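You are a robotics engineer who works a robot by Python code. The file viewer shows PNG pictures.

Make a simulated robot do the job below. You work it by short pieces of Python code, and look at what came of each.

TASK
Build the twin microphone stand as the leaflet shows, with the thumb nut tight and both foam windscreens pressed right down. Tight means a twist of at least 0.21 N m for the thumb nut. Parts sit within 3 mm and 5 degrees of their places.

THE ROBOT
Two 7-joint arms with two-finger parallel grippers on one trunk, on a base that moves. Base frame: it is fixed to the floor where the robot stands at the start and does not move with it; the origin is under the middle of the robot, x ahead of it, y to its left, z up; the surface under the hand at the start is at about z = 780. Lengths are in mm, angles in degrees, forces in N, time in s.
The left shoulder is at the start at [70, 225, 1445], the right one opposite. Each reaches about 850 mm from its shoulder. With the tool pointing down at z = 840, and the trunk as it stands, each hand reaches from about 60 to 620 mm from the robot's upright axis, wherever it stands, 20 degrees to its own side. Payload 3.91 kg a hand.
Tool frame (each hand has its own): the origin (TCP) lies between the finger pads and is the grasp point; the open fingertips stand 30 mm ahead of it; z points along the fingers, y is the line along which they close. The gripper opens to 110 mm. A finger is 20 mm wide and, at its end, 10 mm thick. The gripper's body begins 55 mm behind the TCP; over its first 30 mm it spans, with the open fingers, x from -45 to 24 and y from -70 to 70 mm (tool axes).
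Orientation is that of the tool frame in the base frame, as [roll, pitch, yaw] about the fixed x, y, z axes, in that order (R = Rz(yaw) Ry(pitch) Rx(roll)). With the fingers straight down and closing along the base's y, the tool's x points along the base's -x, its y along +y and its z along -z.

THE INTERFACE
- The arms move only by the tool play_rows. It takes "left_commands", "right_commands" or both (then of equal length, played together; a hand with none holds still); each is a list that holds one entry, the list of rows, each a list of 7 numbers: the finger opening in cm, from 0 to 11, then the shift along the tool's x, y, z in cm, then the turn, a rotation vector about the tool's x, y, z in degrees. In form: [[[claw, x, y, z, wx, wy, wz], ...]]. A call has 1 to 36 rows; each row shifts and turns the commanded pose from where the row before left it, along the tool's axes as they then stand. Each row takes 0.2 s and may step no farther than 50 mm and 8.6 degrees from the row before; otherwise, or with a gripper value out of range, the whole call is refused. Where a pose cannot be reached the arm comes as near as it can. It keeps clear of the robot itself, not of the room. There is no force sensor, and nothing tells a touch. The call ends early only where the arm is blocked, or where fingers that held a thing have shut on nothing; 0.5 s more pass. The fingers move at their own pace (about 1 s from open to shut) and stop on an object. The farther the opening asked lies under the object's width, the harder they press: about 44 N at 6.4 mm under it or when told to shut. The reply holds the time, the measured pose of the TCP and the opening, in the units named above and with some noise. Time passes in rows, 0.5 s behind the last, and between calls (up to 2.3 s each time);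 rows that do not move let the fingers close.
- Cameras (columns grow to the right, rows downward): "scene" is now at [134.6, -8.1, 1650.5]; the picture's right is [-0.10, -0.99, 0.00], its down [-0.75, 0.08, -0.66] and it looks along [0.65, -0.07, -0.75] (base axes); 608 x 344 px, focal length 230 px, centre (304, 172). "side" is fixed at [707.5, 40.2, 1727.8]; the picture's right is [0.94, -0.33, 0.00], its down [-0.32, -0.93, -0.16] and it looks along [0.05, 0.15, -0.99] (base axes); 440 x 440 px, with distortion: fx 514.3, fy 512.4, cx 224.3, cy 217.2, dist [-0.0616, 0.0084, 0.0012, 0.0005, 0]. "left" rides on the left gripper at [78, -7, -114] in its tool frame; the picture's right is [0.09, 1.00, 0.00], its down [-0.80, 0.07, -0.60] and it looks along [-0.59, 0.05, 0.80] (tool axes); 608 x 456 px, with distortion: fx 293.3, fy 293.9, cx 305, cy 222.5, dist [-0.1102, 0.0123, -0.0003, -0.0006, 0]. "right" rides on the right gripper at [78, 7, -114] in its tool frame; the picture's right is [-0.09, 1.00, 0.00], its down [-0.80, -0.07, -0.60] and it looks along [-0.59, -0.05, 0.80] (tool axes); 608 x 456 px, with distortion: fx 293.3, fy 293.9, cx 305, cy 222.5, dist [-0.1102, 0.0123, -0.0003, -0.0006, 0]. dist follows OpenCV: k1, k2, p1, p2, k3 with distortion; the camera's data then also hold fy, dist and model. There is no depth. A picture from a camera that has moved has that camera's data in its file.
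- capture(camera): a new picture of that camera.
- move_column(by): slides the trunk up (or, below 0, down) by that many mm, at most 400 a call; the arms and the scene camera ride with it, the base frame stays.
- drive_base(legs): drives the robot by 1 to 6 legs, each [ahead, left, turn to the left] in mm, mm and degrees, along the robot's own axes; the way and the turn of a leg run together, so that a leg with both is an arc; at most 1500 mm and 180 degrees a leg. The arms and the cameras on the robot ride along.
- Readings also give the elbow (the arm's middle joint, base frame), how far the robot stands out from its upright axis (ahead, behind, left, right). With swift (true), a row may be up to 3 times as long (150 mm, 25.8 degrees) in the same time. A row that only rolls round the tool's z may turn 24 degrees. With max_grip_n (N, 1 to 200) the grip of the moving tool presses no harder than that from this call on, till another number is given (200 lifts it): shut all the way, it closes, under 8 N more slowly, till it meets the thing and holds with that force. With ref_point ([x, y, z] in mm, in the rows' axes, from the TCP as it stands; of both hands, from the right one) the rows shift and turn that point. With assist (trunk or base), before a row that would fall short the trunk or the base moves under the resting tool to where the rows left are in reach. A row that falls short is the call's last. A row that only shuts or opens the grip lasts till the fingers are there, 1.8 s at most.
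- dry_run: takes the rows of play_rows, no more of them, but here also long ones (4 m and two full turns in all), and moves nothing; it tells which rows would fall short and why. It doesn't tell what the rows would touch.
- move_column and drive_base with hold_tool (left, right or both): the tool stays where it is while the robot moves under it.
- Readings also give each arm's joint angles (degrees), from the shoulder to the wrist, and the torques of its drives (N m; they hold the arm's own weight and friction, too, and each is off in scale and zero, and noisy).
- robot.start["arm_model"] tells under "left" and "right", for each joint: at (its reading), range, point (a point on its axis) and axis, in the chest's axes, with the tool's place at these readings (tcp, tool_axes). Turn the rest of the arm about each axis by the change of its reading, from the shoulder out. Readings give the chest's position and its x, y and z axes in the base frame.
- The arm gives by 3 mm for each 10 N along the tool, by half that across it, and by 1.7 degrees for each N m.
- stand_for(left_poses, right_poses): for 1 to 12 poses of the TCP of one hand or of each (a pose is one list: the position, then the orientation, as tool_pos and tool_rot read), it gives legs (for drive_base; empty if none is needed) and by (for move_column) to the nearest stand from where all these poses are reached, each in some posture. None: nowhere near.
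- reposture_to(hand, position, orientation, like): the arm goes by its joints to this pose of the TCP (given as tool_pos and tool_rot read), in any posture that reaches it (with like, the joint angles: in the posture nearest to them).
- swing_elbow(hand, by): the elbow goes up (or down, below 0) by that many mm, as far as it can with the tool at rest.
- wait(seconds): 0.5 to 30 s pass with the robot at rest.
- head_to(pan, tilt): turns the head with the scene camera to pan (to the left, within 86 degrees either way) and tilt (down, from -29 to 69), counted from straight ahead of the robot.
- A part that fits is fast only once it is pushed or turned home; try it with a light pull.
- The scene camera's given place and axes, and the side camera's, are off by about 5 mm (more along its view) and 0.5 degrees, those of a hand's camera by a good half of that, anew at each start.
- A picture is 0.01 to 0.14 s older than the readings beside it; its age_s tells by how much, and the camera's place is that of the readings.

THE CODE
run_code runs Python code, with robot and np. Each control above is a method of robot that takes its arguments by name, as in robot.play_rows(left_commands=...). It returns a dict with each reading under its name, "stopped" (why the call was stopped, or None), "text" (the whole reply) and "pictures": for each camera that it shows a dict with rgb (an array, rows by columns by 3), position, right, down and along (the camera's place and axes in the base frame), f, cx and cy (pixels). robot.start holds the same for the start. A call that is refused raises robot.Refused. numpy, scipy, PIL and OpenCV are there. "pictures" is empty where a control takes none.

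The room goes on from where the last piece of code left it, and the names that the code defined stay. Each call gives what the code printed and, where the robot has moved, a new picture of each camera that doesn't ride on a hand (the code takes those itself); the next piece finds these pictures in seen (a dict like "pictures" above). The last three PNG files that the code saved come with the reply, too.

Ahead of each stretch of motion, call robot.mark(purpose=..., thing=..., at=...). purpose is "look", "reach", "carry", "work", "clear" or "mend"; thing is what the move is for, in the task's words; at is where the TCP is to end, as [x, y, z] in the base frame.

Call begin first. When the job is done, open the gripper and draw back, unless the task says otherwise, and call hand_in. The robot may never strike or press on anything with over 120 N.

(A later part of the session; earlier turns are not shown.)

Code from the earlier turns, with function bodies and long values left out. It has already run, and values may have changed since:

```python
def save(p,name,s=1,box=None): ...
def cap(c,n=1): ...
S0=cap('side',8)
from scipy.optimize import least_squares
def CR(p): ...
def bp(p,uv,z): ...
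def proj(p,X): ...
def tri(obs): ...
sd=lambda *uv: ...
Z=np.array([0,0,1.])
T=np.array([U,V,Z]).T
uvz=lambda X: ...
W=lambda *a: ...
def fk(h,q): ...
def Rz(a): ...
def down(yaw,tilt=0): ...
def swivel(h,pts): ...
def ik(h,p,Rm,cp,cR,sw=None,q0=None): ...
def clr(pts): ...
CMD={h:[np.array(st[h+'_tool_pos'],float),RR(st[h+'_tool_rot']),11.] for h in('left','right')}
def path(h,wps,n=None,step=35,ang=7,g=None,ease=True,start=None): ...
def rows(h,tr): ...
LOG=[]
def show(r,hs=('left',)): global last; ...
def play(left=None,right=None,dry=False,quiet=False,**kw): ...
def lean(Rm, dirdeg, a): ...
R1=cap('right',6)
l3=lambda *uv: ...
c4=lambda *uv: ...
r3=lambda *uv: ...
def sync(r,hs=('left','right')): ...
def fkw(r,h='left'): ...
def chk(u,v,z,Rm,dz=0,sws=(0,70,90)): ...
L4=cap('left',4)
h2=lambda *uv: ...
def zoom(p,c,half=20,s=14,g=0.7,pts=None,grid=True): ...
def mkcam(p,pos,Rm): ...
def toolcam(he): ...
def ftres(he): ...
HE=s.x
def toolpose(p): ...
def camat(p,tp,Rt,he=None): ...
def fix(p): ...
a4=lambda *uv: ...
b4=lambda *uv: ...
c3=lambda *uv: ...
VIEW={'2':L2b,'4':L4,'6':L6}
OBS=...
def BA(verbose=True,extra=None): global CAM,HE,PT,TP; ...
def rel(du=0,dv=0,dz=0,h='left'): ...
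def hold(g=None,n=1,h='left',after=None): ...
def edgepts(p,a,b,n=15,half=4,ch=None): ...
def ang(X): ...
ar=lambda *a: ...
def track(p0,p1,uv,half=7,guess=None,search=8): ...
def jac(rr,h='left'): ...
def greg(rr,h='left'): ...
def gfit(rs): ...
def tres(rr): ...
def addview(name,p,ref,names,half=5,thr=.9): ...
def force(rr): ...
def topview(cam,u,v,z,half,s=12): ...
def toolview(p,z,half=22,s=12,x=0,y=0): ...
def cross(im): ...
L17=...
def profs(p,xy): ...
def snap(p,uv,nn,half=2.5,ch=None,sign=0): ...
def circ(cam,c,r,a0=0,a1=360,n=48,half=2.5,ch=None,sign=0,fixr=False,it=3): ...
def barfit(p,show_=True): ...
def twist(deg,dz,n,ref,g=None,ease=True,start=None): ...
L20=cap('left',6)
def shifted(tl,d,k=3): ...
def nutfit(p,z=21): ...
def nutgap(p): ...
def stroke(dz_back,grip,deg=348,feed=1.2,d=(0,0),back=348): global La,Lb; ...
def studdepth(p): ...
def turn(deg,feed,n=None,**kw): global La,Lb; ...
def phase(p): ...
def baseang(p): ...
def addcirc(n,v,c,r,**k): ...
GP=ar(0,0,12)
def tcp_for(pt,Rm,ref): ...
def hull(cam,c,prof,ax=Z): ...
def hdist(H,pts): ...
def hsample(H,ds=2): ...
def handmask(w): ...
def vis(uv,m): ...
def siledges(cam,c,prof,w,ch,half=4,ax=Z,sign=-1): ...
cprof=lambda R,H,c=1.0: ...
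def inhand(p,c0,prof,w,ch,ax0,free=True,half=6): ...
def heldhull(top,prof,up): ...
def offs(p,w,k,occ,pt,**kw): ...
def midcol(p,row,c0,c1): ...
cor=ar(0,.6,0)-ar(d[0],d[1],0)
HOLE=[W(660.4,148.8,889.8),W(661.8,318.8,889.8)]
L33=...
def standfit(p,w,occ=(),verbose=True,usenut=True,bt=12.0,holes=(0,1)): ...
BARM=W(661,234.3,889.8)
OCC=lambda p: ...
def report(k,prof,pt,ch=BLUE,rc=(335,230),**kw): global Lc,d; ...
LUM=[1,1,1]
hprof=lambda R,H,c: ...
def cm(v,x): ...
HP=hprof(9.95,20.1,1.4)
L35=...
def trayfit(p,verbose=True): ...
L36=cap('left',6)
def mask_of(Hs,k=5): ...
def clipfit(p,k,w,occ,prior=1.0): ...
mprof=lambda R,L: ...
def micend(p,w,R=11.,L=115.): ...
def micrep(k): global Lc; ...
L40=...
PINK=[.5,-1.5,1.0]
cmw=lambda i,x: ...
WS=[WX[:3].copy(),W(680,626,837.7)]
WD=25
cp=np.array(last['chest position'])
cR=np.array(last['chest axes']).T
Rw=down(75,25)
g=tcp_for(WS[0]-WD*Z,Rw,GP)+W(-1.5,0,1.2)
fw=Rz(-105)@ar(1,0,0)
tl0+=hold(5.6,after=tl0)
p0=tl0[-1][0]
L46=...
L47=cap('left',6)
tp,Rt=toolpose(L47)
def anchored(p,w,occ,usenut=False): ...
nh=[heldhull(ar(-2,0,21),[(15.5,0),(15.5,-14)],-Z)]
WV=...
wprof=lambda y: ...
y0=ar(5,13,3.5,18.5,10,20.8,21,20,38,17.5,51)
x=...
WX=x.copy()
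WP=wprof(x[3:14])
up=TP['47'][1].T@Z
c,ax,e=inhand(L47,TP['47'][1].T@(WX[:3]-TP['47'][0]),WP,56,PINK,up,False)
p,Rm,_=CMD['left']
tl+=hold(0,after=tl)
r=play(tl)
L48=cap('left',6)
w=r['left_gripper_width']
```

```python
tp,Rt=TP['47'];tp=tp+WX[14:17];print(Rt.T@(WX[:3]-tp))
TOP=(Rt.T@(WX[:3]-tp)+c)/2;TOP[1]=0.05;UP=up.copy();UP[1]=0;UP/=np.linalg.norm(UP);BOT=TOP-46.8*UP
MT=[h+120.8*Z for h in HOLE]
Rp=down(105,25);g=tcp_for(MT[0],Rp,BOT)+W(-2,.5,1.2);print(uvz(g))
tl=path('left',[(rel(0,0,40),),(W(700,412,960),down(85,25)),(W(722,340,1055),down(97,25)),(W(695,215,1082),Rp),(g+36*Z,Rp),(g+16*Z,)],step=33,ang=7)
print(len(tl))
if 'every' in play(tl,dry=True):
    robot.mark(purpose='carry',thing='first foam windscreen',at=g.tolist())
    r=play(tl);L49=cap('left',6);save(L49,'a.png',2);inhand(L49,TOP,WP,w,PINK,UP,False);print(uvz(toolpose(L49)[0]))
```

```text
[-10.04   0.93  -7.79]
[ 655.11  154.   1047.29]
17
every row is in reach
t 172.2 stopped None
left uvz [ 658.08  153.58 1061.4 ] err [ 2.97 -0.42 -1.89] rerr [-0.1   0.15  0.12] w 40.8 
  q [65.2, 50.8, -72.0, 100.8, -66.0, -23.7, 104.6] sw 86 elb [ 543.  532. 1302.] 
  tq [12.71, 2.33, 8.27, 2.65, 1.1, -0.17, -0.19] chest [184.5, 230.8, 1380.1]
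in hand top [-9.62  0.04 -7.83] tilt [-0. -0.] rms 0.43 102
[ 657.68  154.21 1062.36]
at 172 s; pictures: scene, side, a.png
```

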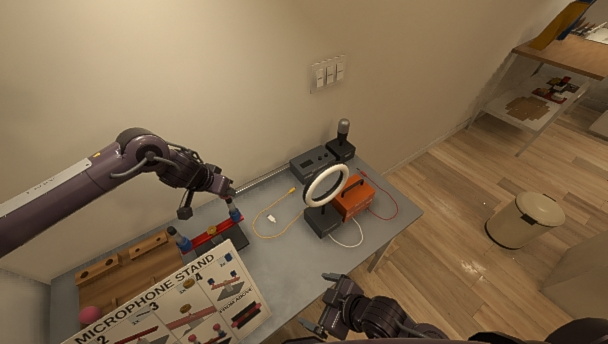

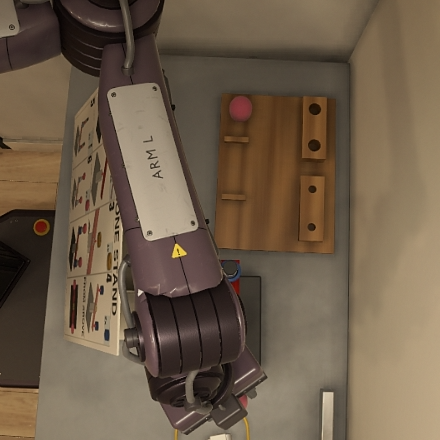

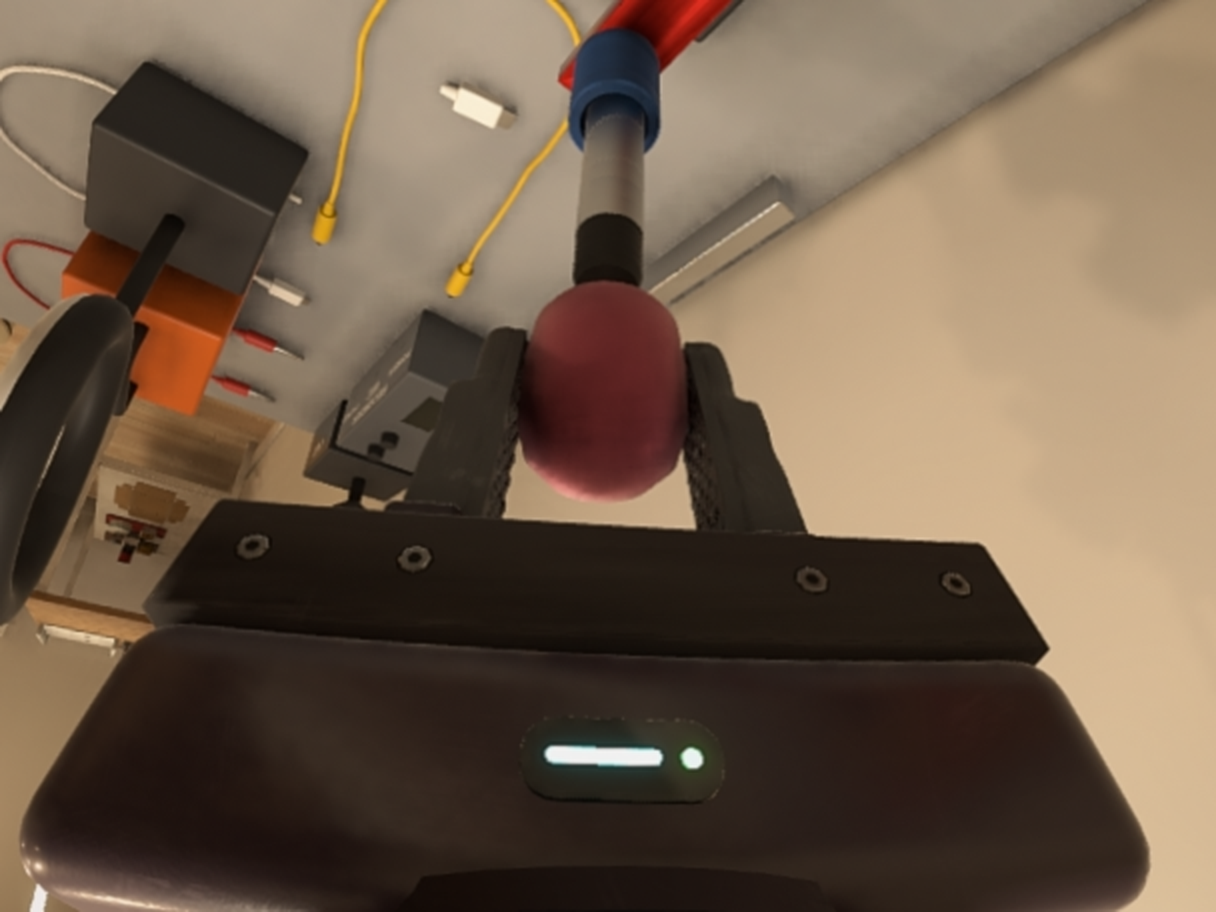

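```python
def headfit(p,k,w,occ,zs=.8):
    A=fix(p);c0=MT[k];c=c0.copy();m=handmask(w)|mask_of(occ)
    for it in range(3):
        uv,nn=hsample(hull(A,c,HP),1.);ok=vis(uv,m);e,g=snap(A,uv[ok],nn[ok],6 if it==0 else 2,LUM,1);e=e[g>.2*np.median(g)]
        s=least_squares(lambda x:np.r_[(hdist(hull(A,x[:3],HP),e)+x[3])/.4,(x[:3]-c0)/[4,4,zs],x[3]/.12],np.r_[c,0],loss='soft_l1');c=s.x[:3]
    print('head top',uvz(c),'bias',round(s.x[3],2),'med',round(np.median(np.abs(s.fun))*.4,2),len(e));return c,e
def wsrep(k,p=None,head=True):
    global Lc
    Lc=p or cap('left',5);w=last['left_gripper_width'];tp,Rt=toolpose(Lc);print('force',force(last),'tcp',uvz(tp));b=tp+Rt@BOT
    cc,e=clipfit(Lc,k,w,[heldhull(TOP,WP,UP),hull(fix(Lc),MT[k],[(12,0),(12,-82)])]);d=uvz(b-cc);print('bottom-clip top',d,'tilt',np.degrees(uvz(Rt@UP)[:2]))
    if head:
        c,e2=headfit(Lc,k,w,[heldhull(TOP,WP,UP)]);d=uvz(b-c);print('bottom-head',d);e=np.vstack([e,e2])
    inhand(Lc,TOP,WP,w,PINK,UP,False)
    save(zoom(Lc,(305,135),130,3,pts=e,grid=False),'b.png');return d
d=wsrep(0,L49)
S2=seen['side']
```

```text
force [ 0.57 -0.65 -1.13] tcp [ 657.68  154.21 1062.36]
clip top [660.46 148.69 931.68] bias -0.01 med 0.2 96
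bottom-clip top [ 0.4   0.83 95.18] tilt [ 0.26 -0.07]
head top [ 661.07  148.56 1011.47] bias -0.31 med 0.12 91
bottom-head [-0.2   0.96 15.39]
in hand top [-9.62  0.04 -7.83] tilt [-0. -0.] rms 0.43 102
at 172 s; pictures: b.png
```

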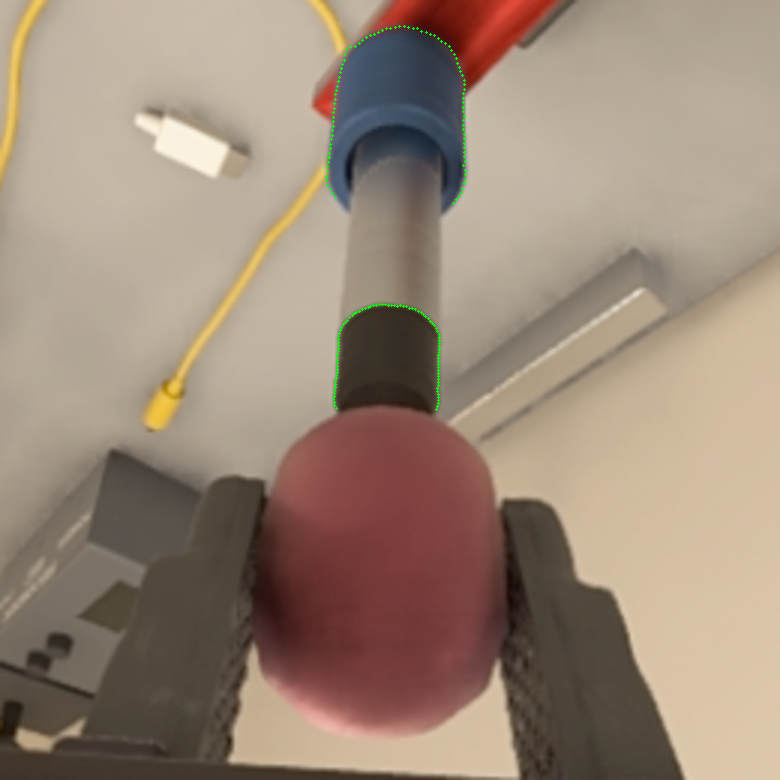

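```python
r=play(path('left',[(rel(.3,-1.1,-13),)],n=3));d=wsrep(0)
assert np.hypot(d[0],d[1])<2
cor=ar(.2,-.25)-d[:2]
r=play(path('left',[(rel(cor[0]*.7,cor[1]*.7,-2),),(rel(cor[0]*.7,cor[1]*.7,-d[2]-6),)],n=4,step=3));d=wsrep(0,head=False)
```

```text
t 173.2 stopped None
left uvz [ 658.84  151.73 1048.8 ] err [ 3.43 -1.17 -1.49] rerr [-0.02  0.21  0.22] w 40.8 
  q [63.9, 50.3, -72.7, 99.5, -64.0, -24.3, 103.1] sw 87 elb [ 542.  528. 1294.] 
  tq [12.8, 2.56, 8.34, 2.53, 1.08, -0.2, -0.22] chest [185.3, 230.7, 1380.3]
force [ 0.88 -0.47 -1.17] tcp [ 658.1   151.76 1048.5 ]
clip top [660.48 148.48 931.14] bias -0.01 med 0.15 101
bottom-clip top [ 0.84 -1.48 81.87] tilt [0.21 0.05]
head top [ 660.33  149.33 1011.98] bias -0.21 med 0.14 69
bottom-head [ 0.99 -2.33  1.03]
in hand top [-9.65  0.07 -7.87] tilt [-0. -0.] rms 0.38 101
Traceback (most recent call last):
  File "code94", line 2, in <module>
    assert np.hypot(d[0],d[1])<2
           ^^^^^^^^^^^^^^^^^^^^^
AssertionError
at 173 s; pictures: scene, side, b.png
```

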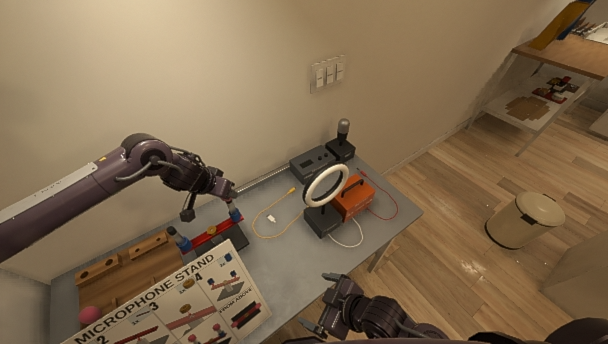

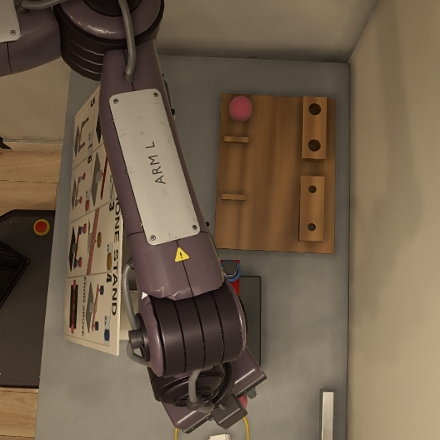

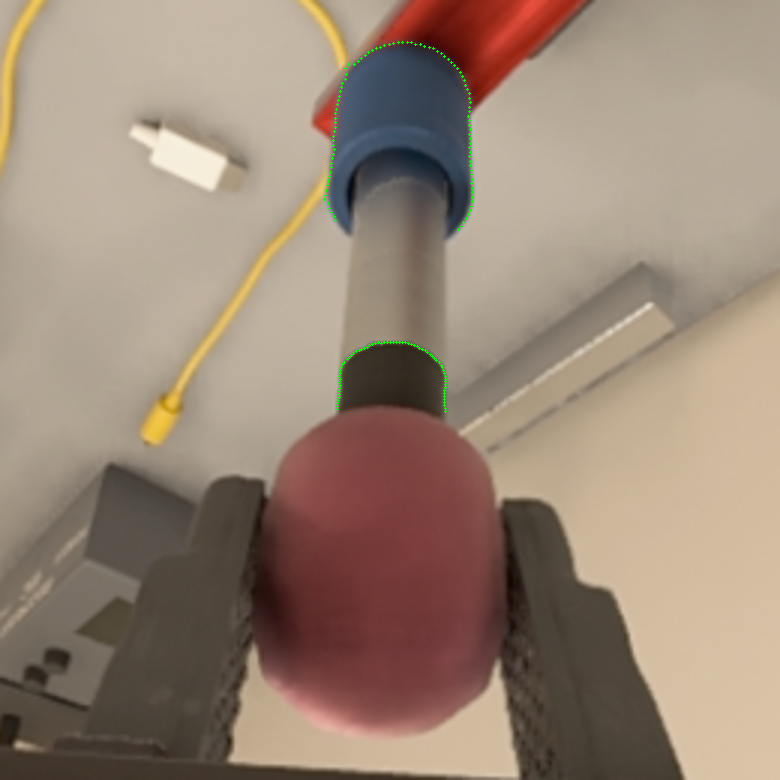

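```python
r=play(path('left',[(rel(-.4,1.2,-.7),),(rel(-.4,1.2,-8),)],n=4,step=2.5));d=wsrep(0,head=False)
```

```text
t 174.4 stopped None
left uvz [ 658.24  153.43 1041.7 ] err [ 3.23 -0.67 -0.59] rerr [-0.02  0.21  0.22] w 40.8 
  q [63.2, 50.4, -72.9, 99.2, -63.0, -24.5, 102.3] sw 87 elb [ 539.  530. 1291.] 
  tq [12.76, 2.48, 8.32, 2.94, 1.08, -0.17, -0.18] chest [185.3, 230.8, 1380.3]
force [ 0.48 -0.4  -0.8 ] tcp [ 657.71  153.77 1040.83]
clip top [659.7  149.81 930.28] bias -0.0 med 0.17 102
bottom-clip top [ 1.21 -0.71 75.05] tilt [ 0.23 -0.11]
in hand top [-9.82  0.1  -7.69] tilt [-0. -0.] rms 0.41 102
at 174 s; pictures: scene, side, b.png
```

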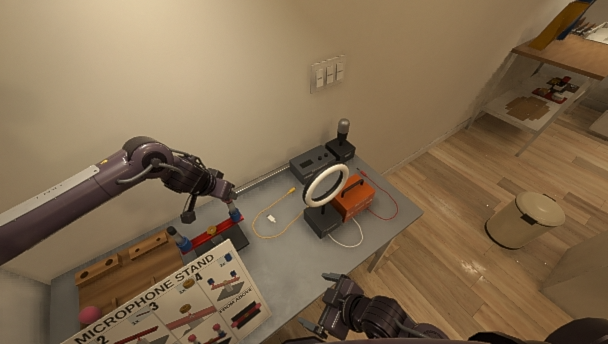

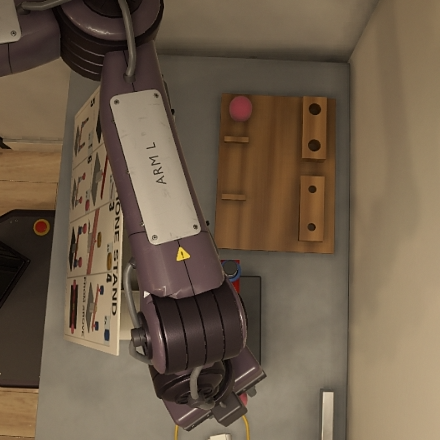

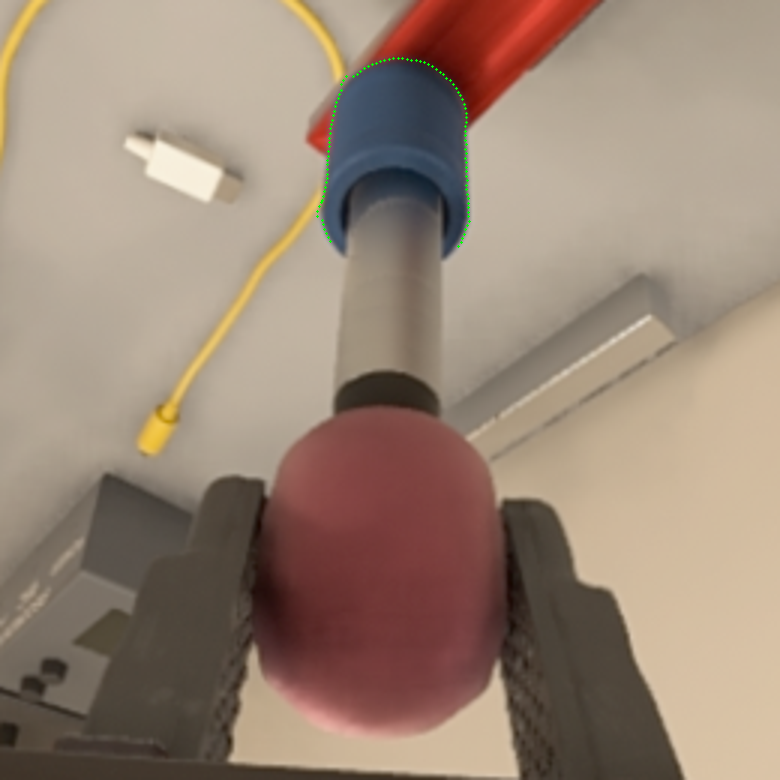

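```python
robot.mark(purpose='work',thing='first foam windscreen',at=rel(0,0,-25).tolist())
r=play(path('left',[(rel(-.3,.2,-20),)],n=5));d=wsrep(0,head=False)
```

```text
t 175.8 stopped None
left uvz [ 658.38  152.73 1021.7 ] err [ 3.67 -1.57 -0.59] rerr [-0.02  0.21  0.22] w 40.8 
  q [61.2, 50.0, -73.8, 97.8, -59.8, -25.3, 100.1] sw 87 elb [ 538.  527. 1282.] 
  tq [12.7, 1.92, 8.2, 2.42, 1.1, -0.09, -0.22] chest [185.3, 230.9, 1380.3]
force [ 0.95 -1.21 -2.13] tcp [ 658.84  153.45 1021.46]
clip top [661.3  148.7  930.76] bias -0.01 med 0.17 108
bottom-clip top [ 0.74  0.03 55.19] tilt [ 0.24 -0.02]
in hand top [-9.56 -0.01 -7.97] tilt [-0. -0.] rms 0.46 101
at 176 s; pictures: scene, side, b.png
```

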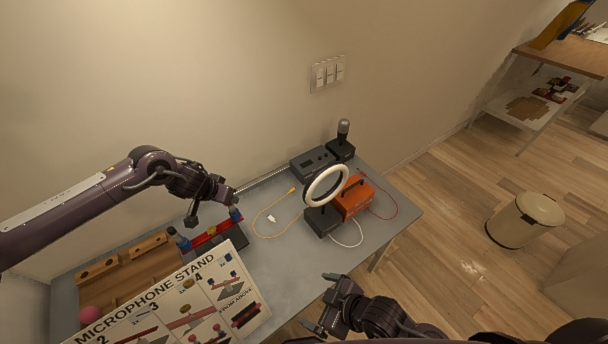

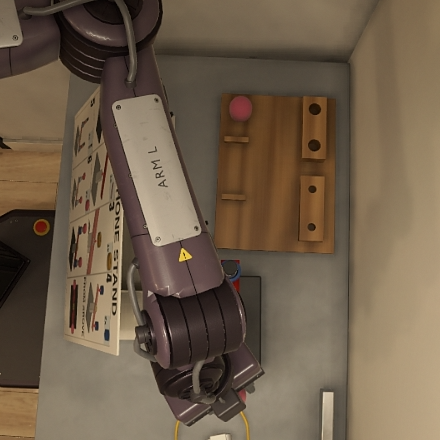

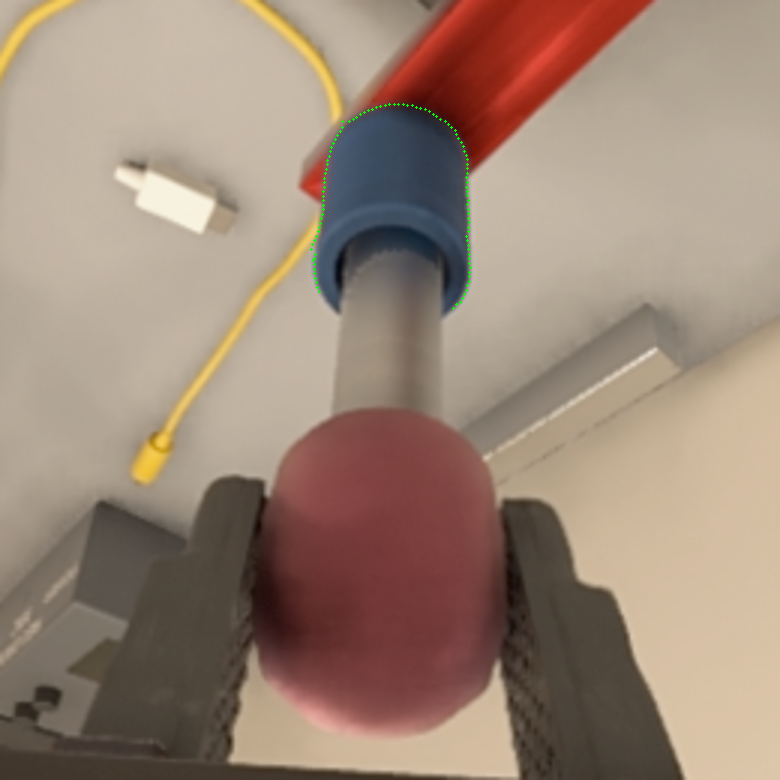

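```python
r=play(path('left',[(rel(-.2,.4,-11),)],n=4));d=wsrep(0,head=False)
```

```text
t 177.1 stopped None
left uvz [ 658.53  153.21 1016.8 ] err [ 4.02 -1.49  5.51] rerr [-0.13  0.02  0.26] w 40.8 
  q [60.5, 49.8, -74.0, 97.1, -58.5, -25.5, 99.0] sw 87 elb [ 537.  527. 1280.] 
  tq [8.87, 2.13, 3.69, 0.7, -0.07, 0.12, -0.13] chest [181.5, 232.0, 1379.4]
force [  0.73  -0.72 -11.91] tcp [ 658.4   154.97 1016.77]
clip top [661.34 150.44 931.7 ] bias -0.04 med 0.16 111
bottom-clip top [ 0.39 -0.32 49.6 ] tilt [0.04 0.2 ]
in hand top [-9.55  0.08 -7.95] tilt [-0. -0.] rms 0.39 101
at 177 s; pictures: scene, side, b.png
```

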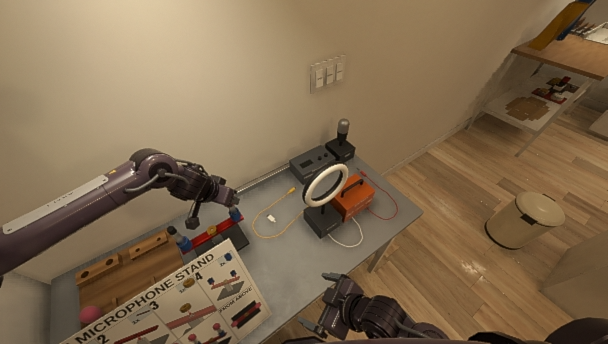

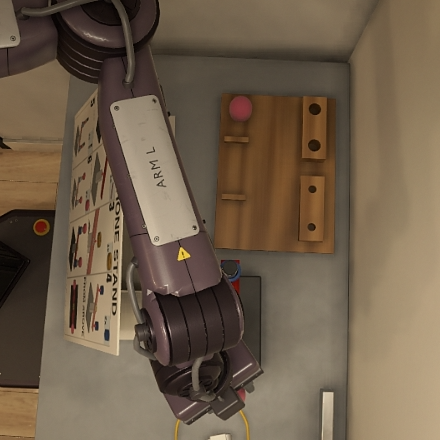

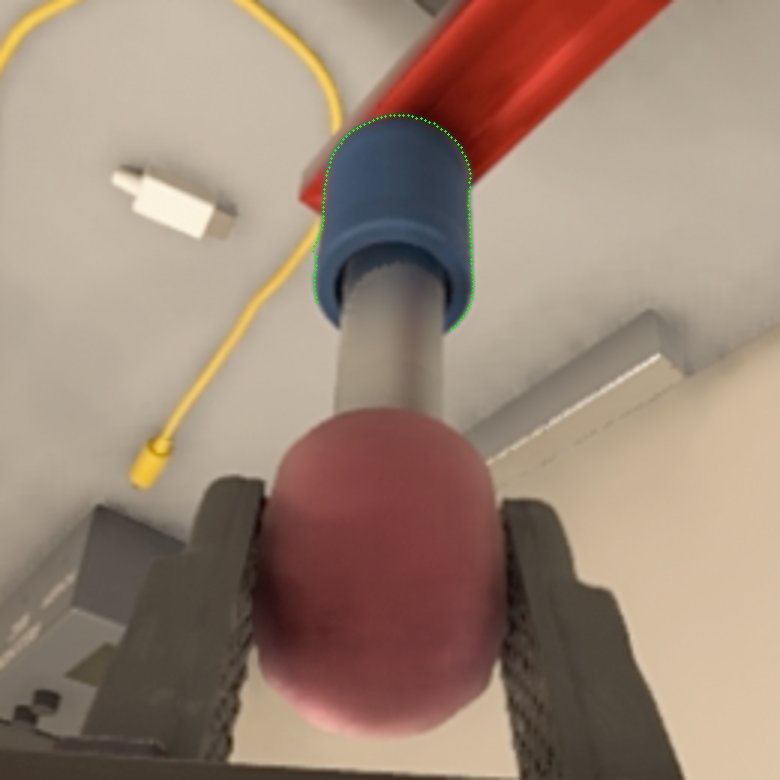

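```python
r=play(path('left',[(rel(-.1,.2,-6),)],n=3));d=wsrep(0,head=False)
```

```text
t 177.7 stopped None
left uvz [ 658.21  153.2  1016.7 ] err [ 3.8  -1.69 11.41] rerr [-0.3  -0.1   0.26] w 40.8 
  q [60.4, 49.7, -74.0, 96.9, -58.3, -25.7, 98.8] sw 87 elb [ 537.  527. 1280.] 
  tq [5.85, 1.71, 1.27, -0.18, -0.32, 0.12, -0.17] chest [180.5, 233.6, 1381.4]
force [  2.19  -2.87 -19.79] tcp [ 656.87  154.25 1016.75]
clip top [660.09 149.75 931.6 ] bias -0.05 med 0.16 112
bottom-clip top [ 0.2  -0.36 49.69] tilt [-0.1  0.2]
in hand top [-9.7   0.09 -7.8 ] tilt [-0. -0.] rms 0.35 101
at 178 s; pictures: scene, side, b.png
```

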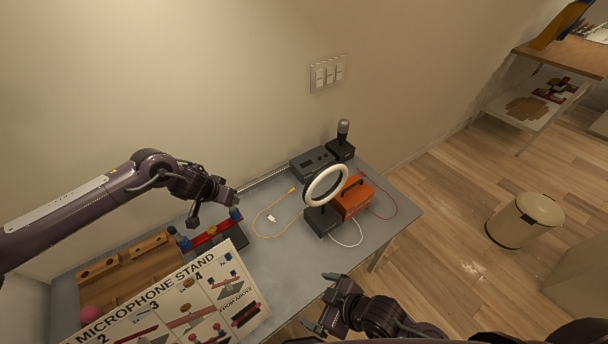

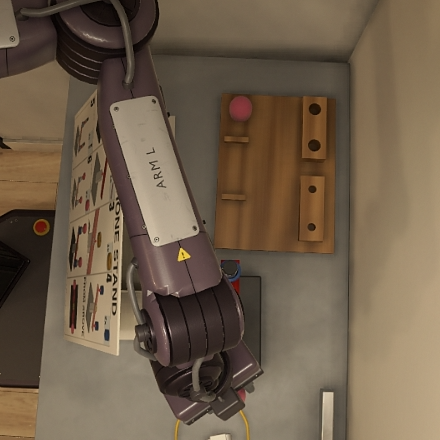

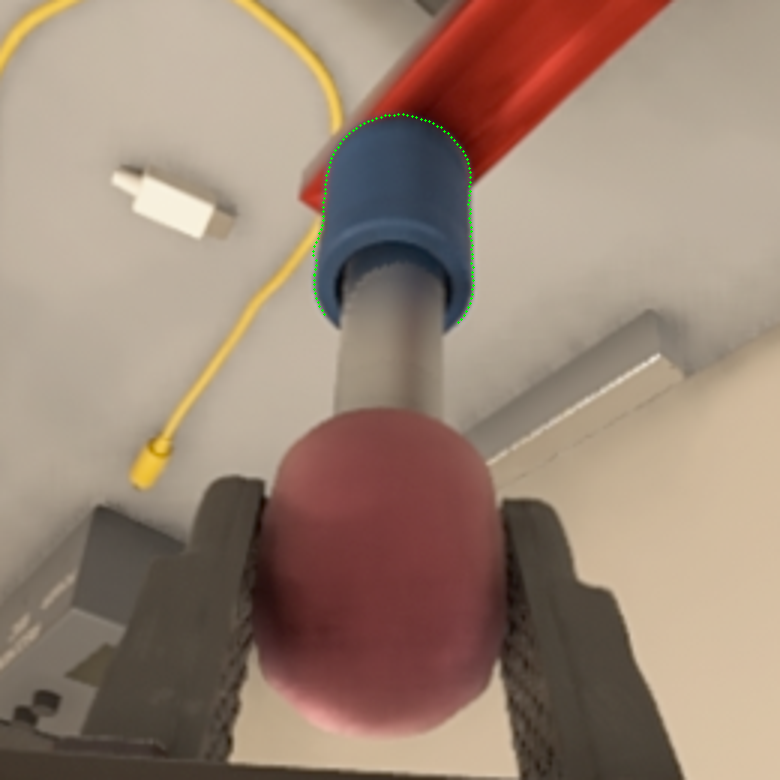

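```python
r=play(path('left',[(rel(.2,-.3,12+20),)],n=6));d=wsrep(0,head=False)
save(zoom(Lc,(305,105),60,7,g=1),'a.png')
```

```text
t 179.4 stopped None
left uvz [ 658.11  153.8  1037.  ] err [ 3.5  -0.79 -0.29] rerr [-0.02  0.21  0.22] w 40.8 
  q [62.0, 50.4, -72.2, 99.1, -62.5, -25.0, 101.6] sw 86 elb [ 539.  528. 1291.] 
  tq [13.53, 2.09, 8.74, 2.85, 0.95, -0.07, -0.13] chest [183.6, 230.6, 1379.8]
force [-0.34  0.45  0.9 ] tcp [ 657.19  155.1  1036.09]
clip top [659.98 149.65 931.01] bias -0.05 med 0.25 104
bottom-clip top [ 0.36  0.68 69.58] tilt [0.32 0.06]
in hand top [-9.62  0.09 -7.85] tilt [-0. -0.] rms 0.37 101
at 179 s; pictures: scene, side, b.png, a.png
```

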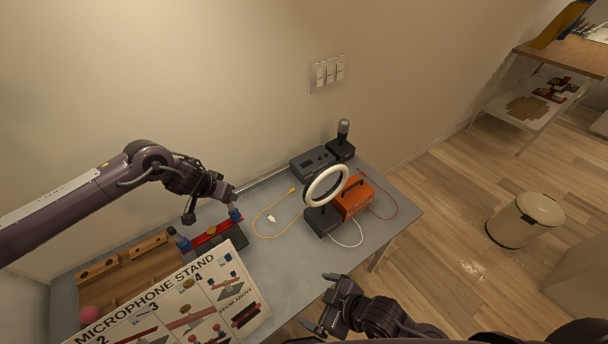

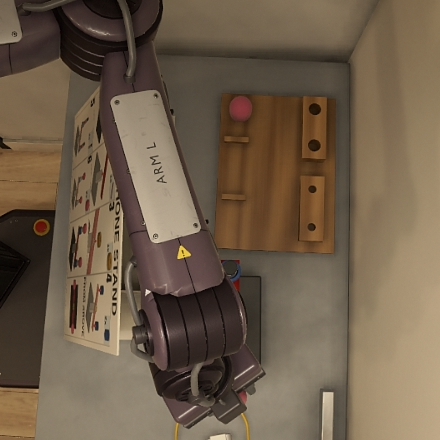

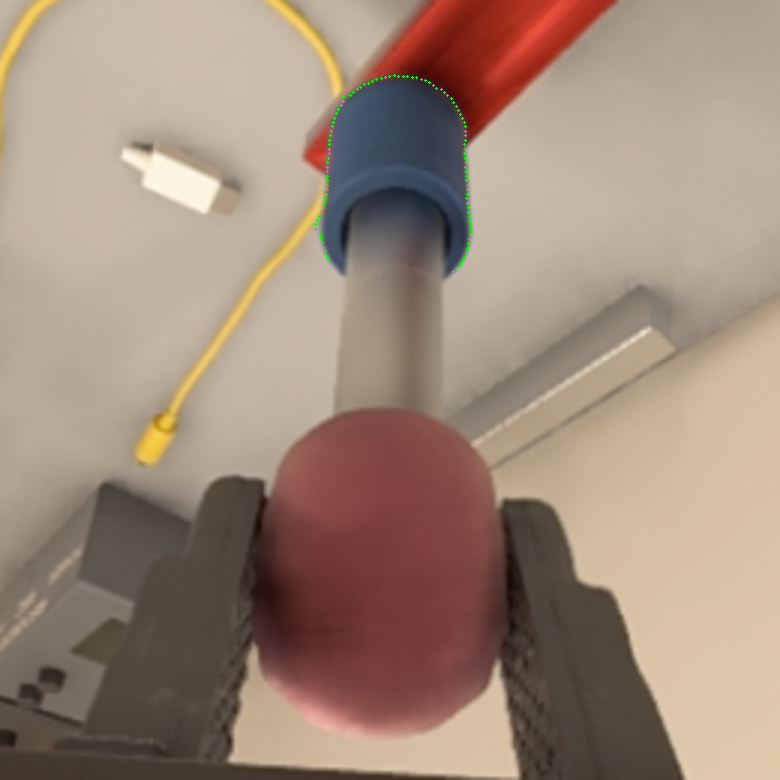

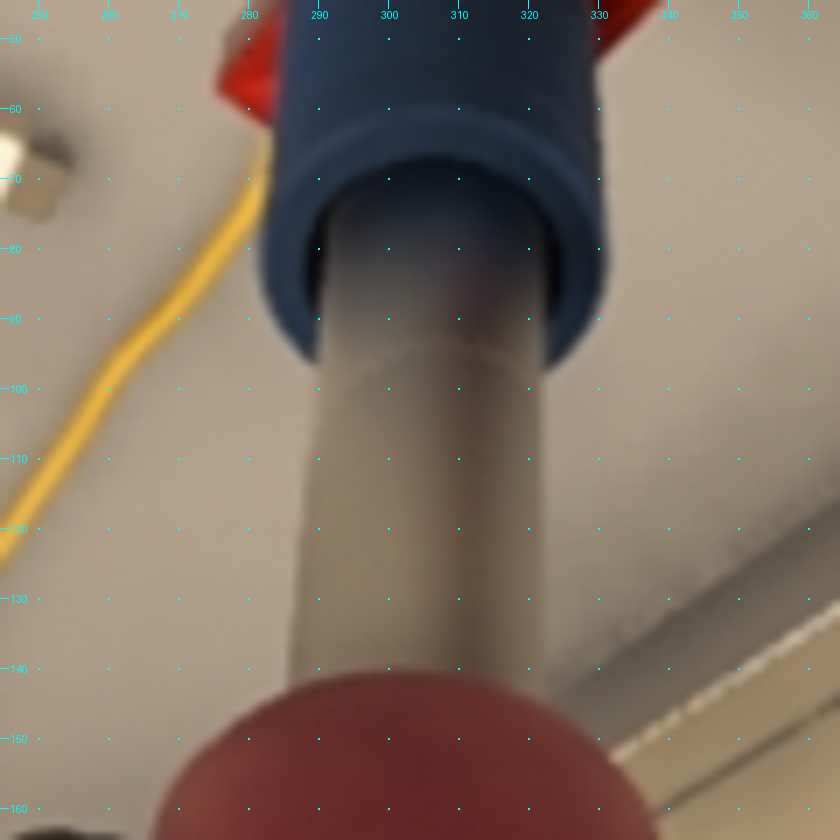

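```python
r=play(path('left',[(rel(0,-.3,-23.5),)],n=6));d=wsrep(0,head=False)
for rr in LOG[-45:]:
    e=cR.T@(np.array(rr['left_elbow'])-cp)
    if uvz(rr['left_elbow'])[1]>640:print(rr['time'],uvz(rr['left_elbow']),e[1].round(),rr['stands out'])
print('wall foot',[uvz(bp(S0,sd(*a),0)).round() for a in[(20,452),(180,450)]],[uvz(bp(R1,r3(*a),70)).round() for a in[(405,52),(600,3)]],'corner',uvz(bp(fix(L40),h2(765,378),780)),uvz(bp(fix(L40),h2(1150,45),780)))
for yaw,tl_ in[(125,15),(190,15),(215,15),(215,20)]:
    print(yaw,tl_);chk(679,625,824,down(yaw,tl_),sws=(90,120));chk(679,612,872,down(yaw,tl_),sws=(90,120))
chk(735,540,930,down(185,18),sws=(90,120));chk(735,430,1040,down(150,18),sws=(90,120));chk(659,322,1075,down(125,18),sws=(90,120))
A=CAM['4'];print(inhand(L4,TP['4'][1].T@(W(680,626,833.5)-TP['4'][0]),WP,44,PINK,TP['4'][1].T@Z,False)[0]@TP['4'][1].T@T+uvz(TP['4'][0]))
```

```text
t 180.8 stopped None
left uvz [ 657.79  153.8  1017.3 ] err [ 3.18 -0.5   3.51] rerr [-0.03 -0.13  0.34] w 40.8 
  q [61.4, 49.9, -75.1, 97.6, -58.5, -25.4, 99.8] sw 87 elb [ 541.  530. 1282.] 
  tq [10.42, 2.41, 5.69, 2.3, 0.64, 0.04, -0.18] chest [183.1, 231.0, 1377.9]
force [ 0.58 -1.26 -7.  ] tcp [ 656.86  154.6  1016.76]
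clip top [659.92 150.56 931.6 ] bias -0.04 med 0.17 111
bottom-clip top [ 0.26 -0.7  49.67] tilt [0.04 0.01]
in hand top [-9.45 -0.04 -8.09] tilt [ 0. -0.] rms 0.36 100
134.8 [ 474.88  644.27 1298.5 ] 507.0 [496.0, 265.0, 623.0, 286.0]
152.5 [ 469.66  649.42 1313.1 ] 509.0 [467.0, 265.0, 680.0, 286.0]
158.7 [ 473.79  654.82 1337.1 ] 516.0 [487.0, 265.0, 586.0, 286.0]
159.9 [ 476.67  647.88 1330.6 ] 511.0 [486.0, 265.0, 584.0, 286.0]
161.5 [ 482.19  643.68 1319.6 ] 511.0 [485.0, 265.0, 581.0, 287.0]
162.8 [ 478.56  643.45 1322.8 ] 508.0 [486.0, 265.0, 582.0, 286.0]
165.7 [ 472.26  648.65 1308.2 ] 510.0 [460.0, 265.0, 571.0, 286.0]
wall foot [array([-117.,  784.,    0.]), array([ 73., 787.,   0.])] [array([390., 782.,  70.]), array([146., 807.,  70.])] corner [877.74 736.4  780.  ] [683.51 741.33 780.  ]
125 15
(679, 625, 824) 90 [-16.  54.   7.  61. -51. -12.  40.] 0.0 elb [ 367.  665. 1207.] clr 91
(679, 625, 824) 120 [ -9.  71. -29.  65. -35.   4.  63.] 0.0 elb [ 411.  681. 1272.] clr 106
(679, 612, 872) 90 [-25.  58.  14.  73. -56. -14.  48.] 0.0 elb [ 357.  684. 1229.] clr 122
(679, 612, 872) 120 [-25.  78. -12.  77. -37.   2.  69.] 0.0 elb [ 406.  697. 1308.] clr 125
190 15
(679, 625, 824) 90 [-17.  55.   0.  70. -45. -31. 111.] 0.0 elb [ 368.  667. 1210.] clr 75
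(679, 625, 824) 120 [  1.  72. -42.  72. -36. -16. 135.] 0.0 elb [ 426.  673. 1277.] clr 104
(679, 612, 872) 90 [-22.  59.   7.  80. -53. -33. 120.] 0.0 elb [ 365.  682. 1232.] clr 113
(679, 612, 872) 120 [ -5.  79. -33.  82. -41. -18. 141.] 0.0 elb [ 425.  686. 1311.] clr 123
215 15
(679, 625, 824) 90 [ -9.  56.  -6.  67. -50. -36. 139.] 0.0 elb [ 387.  656. 1208.] clr 84
(679, 625, 824) 120 [ 14.  71. -52.  68. -44. -19. 162.] 0.0 elb [ 442.  658. 1271.] clr 117
(679, 612, 872) 90 [-13.  60.  -0.  76. -59. -38. 149.] 0.0 elb [ 387.  671. 1229.] clr 122
(679, 612, 872) 120 [ 15.  77. -52.  79. -50. -20. 169.] 0.0 elb [ 443.  671. 1305.] clr 137
215 20
(679, 625, 824) 90 [-11.  56.  -7.  70. -45. -41. 139.] 0.0 elb [ 381.  659. 1208.] clr 75
(679, 625, 824) 120 [ 14.  71. -54.  71. -42. -26. 164.] 0.0 elb [ 442.  659. 1271.] clr 110
(679, 612, 872) 90 [-15.  60.  -1.  79. -55. -43. 149.] 0.0 elb [ 382.  673. 1228.] clr 114
(679, 612, 872) 120 [ 16.  77. -54.  81. -48. -26. 171.] 0.0 elb [ 444.  671. 1304.] clr 127
(735, 540, 930) 90 [  1.  66. -13.  82. -60. -34. 130.] 0.0 elb [ 424.  663. 1255.] clr 174
(735, 540, 930) 120 [ 65.  79. -98.  85. -47. -18. 149.] 0.0 elb [ 474.  654. 1343.] clr 180
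(735, 430, 1040) 90 [ 26.  74. -30.  97. -72. -24. 119.] 0.0 elb [ 461.  657. 1304.] clr 240
(735, 430, 1040) 120 [ 123.   74. -147.  100.  -51.   -8.  133.] 0.0 elb [ 487.  641. 1416.] clr 240
(659, 322, 1075) 90 [ 50.  72. -54. 112. -76. -20. 117.] 0.0 elb [ 487.  636. 1321.] clr 232
(659, 322, 1075) 120 [ 128.   66. -147.  116.  -51.   -7.  128.] 0.0 elb [ 503.  612. 1449.] clr 232
in hand top [  86.51 -113.58  114.87] tilt [0. 0.] rms 0.23 43
[681.29 626.71 836.26]
at 181 s; pictures: scene, side, b.png
```

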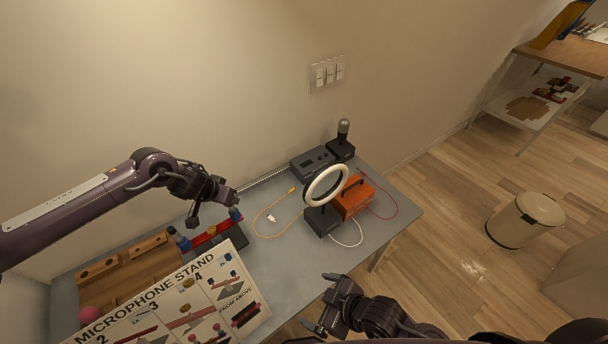

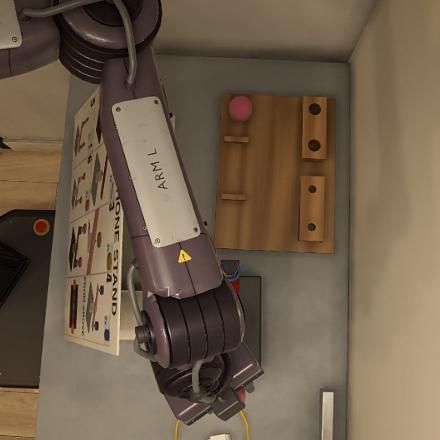

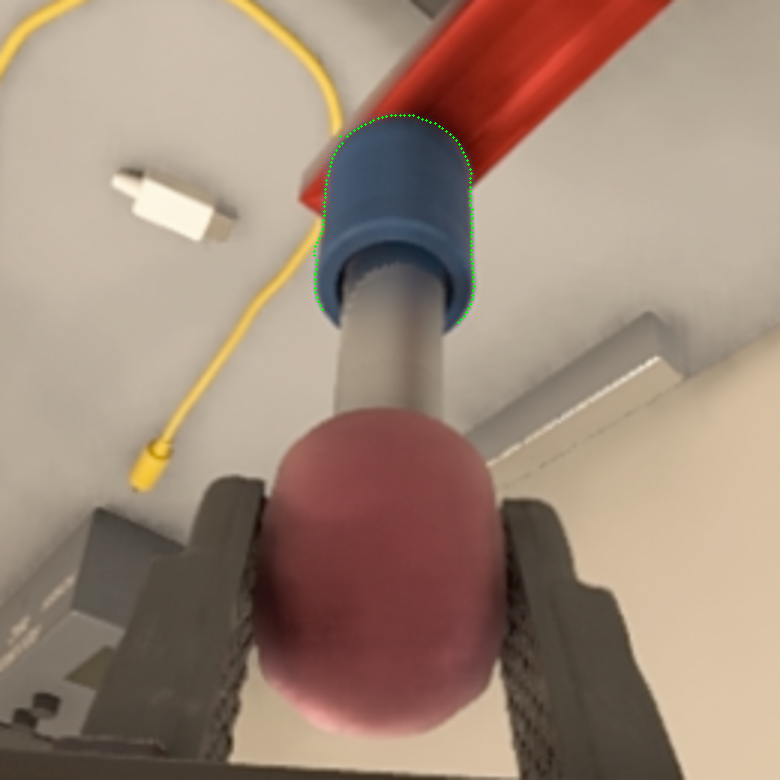

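```python
WS[1]=W(680.5,626.3,833.5);WD=21.5
Rw=down(203,18);g=tcp_for(WS[1]-WD*Z,Rw,GP)+W(-1,0,1.5);fw=Rz(23)@ar(1,0,0)
tl0=path('left',[(rel(0,0,3.8),)],n=2);tl0+=hold(5.8,after=tl0);p0=tl0[-1][0]
tl=path('left',[(p0+W(-6,10,48),),(W(715,290,1068),down(128,22)),(W(735,470,965),down(178,18)),(W(695,575,895),down(200,18)),(g-14*fw+42*Z,Rw)],start=tl0[-1],ang=7,step=35)
print(len(tl))
if 'every' in play(tl0+tl,dry=True):
    robot.mark(purpose='clear',thing='first foam windscreen',at=(p0+48*Z).tolist())
    r=play(tl0);L50=cap('left',4)
    robot.mark(purpose='reach',thing='second foam windscreen',at=g.tolist())
    r=play(tl);L51=cap('left',6);tp,Rt=toolpose(L51);print(uvz(tp),force(r));save(L51,'a.png',2)
    up=Rt.T@Z;c,ax,e=inhand(L51,Rt.T@(WS[1]-tp),WP,58,PINK,up,False);d=uvz(Rt@(c-(GP+WD*up)));print('move',d,uvz(tp+Rt@c))
    print('clr',clr(fk('left',r['left_joint angles'])[2]@cR.T+cp))
```

```text
21
every row is in reach
t 181.8 stopped None
left uvz [ 657.38  152.27 1015.9 ] err [ 2.77 -2.03 -1.69] rerr [0.06 0.26 0.22] w 57.9 
  q [61.4, 49.9, -75.0, 97.5, -58.8, -25.4, 99.9] sw 87 elb [ 540.  530. 1285.] 
  tq [12.6, 2.56, 8.39, 3.06, 1.07, -0.12, -0.13] chest [184.0, 229.9, 1378.4]
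t 186.3 stopped None
left uvz [665.57 614.73 865.1 ] err [-0.87  0.4  -1.81] rerr [ 0.07 -0.07  0.1 ] w 57.9 
  q [29.4, 82.7, -76.8, 85.4, -37.2, -20.5, 162.8] sw 130 elb [ 450.  673. 1333.] 
  tq [6.27, 10.39, 5.29, -0.13, 0.31, -0.38, -0.13] chest [184.5, 233.6, 1380.2]
[665.38 616.18 865.41] [ 0.21  0.61 -0.06]
in hand top [-6.82 -2.89 34.48] tilt [-0.  0.] rms 1.26 117
move [ 11.88   7.   -40.74] [680.01 625.71 834.77]
clr 105.02692346108697
at 186 s; pictures: scene, side, a.png
```

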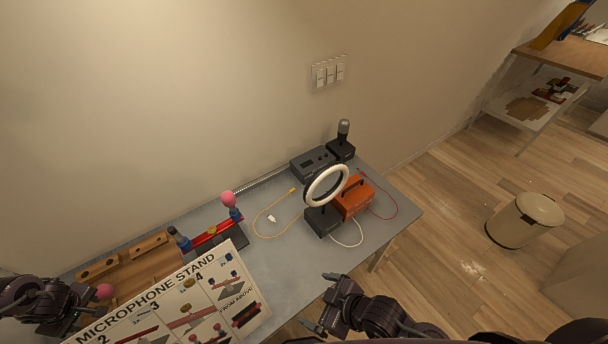

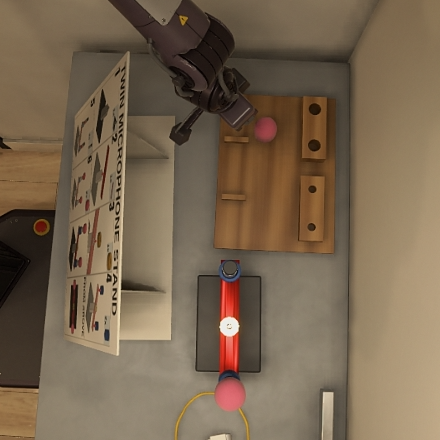

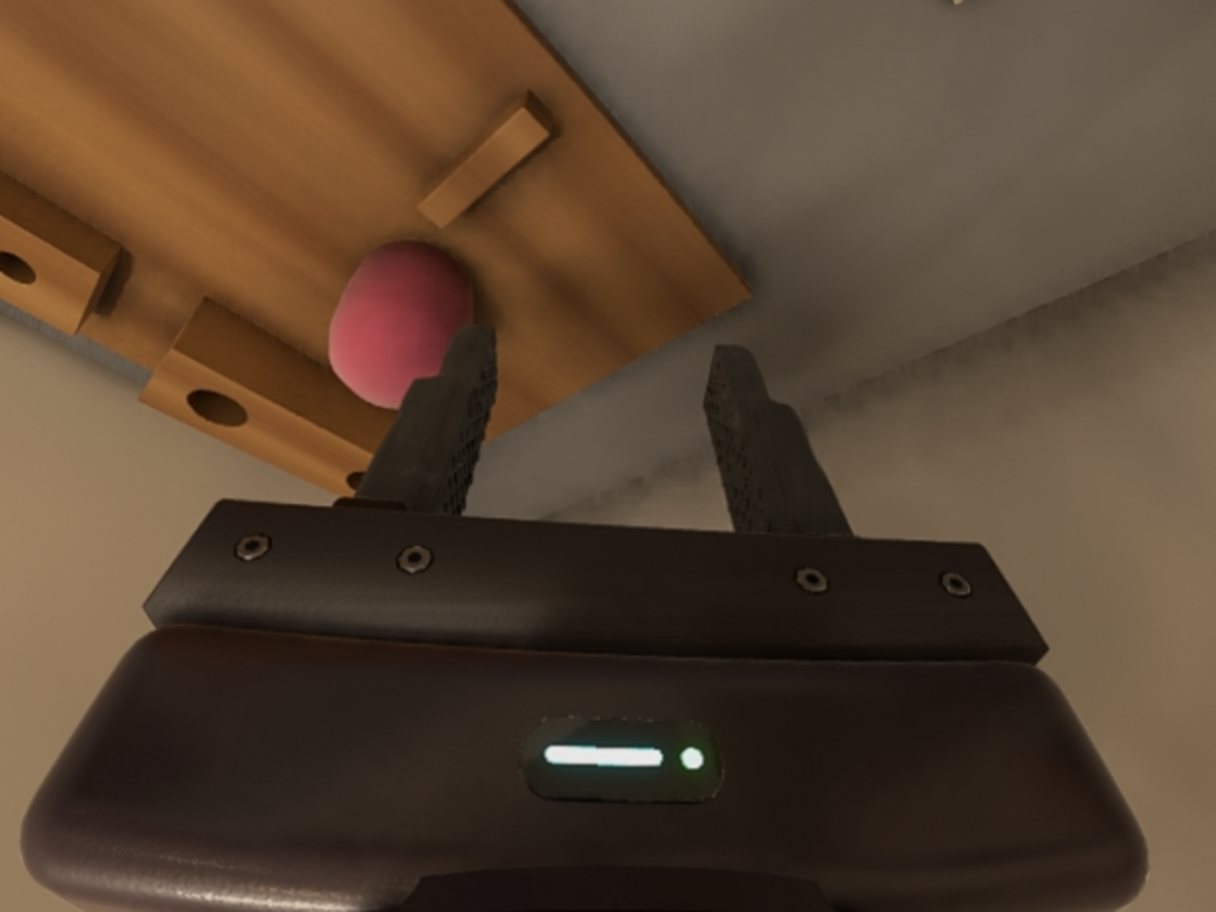

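```python
L52=cap('left',6);S3=cap('side',6);C3=cap('scene',6)
X,e=tri([(fix(L52),h2(402,325)),(S3,ar(265.3,128.3))]);print(uvz(X),e)
tp,Rt=toolpose(L52);up=Rt.T@Z
X0=bp(fix(L52),h2(402,325),811)+22.5*Z
c,ax,e=inhand(L52,Rt.T@(X0-tp),WP,58,PINK,up,False);print(uvz(tp+Rt@c))
c1,ax1,e1=inhand(L52,c,WP,58,PINK,up,True);print(uvz(tp+Rt@c1),uvz(Rt@ax1))
save(np.hstack([zoom(L51,(200,163),55,5,grid=False),zoom(L52,(200,163),55,5,grid=False,pts=hsample(heldhull(c,WP,up))[0])]),'a.png')
save(np.hstack([zoom(S3,(265,128),25,10,grid=False),zoom(C3,(105,292),25,10,grid=False),zoom(S3,(230,385),25,10,grid=False)]),'b.png')
for rr in LOG[-2:]:print(rr['chest position'],rr['stands out'])
```

```text
[727.78 587.21 810.82] [array([1.9, 1.9]), array([-0. ,  0.9])]
in hand top [-14.9 -64.4  37.6] tilt [-0. -0.] rms 0.35 83
[728.05 586.34 834.36]
in hand top [-14.54 -64.36  37.39] tilt [ 0.01 -0.67] rms 0.34 83
[727.73 586.1  834.45] [-0.01 -0.01  1.  ]
[184.0, 229.9, 1378.4] [585.0, 265.0, 517.0, 287.0]
[184.5, 233.6, 1380.2] [375.0, 265.0, 610.0, 286.0]
at 186 s; pictures: a.png, b.png
```

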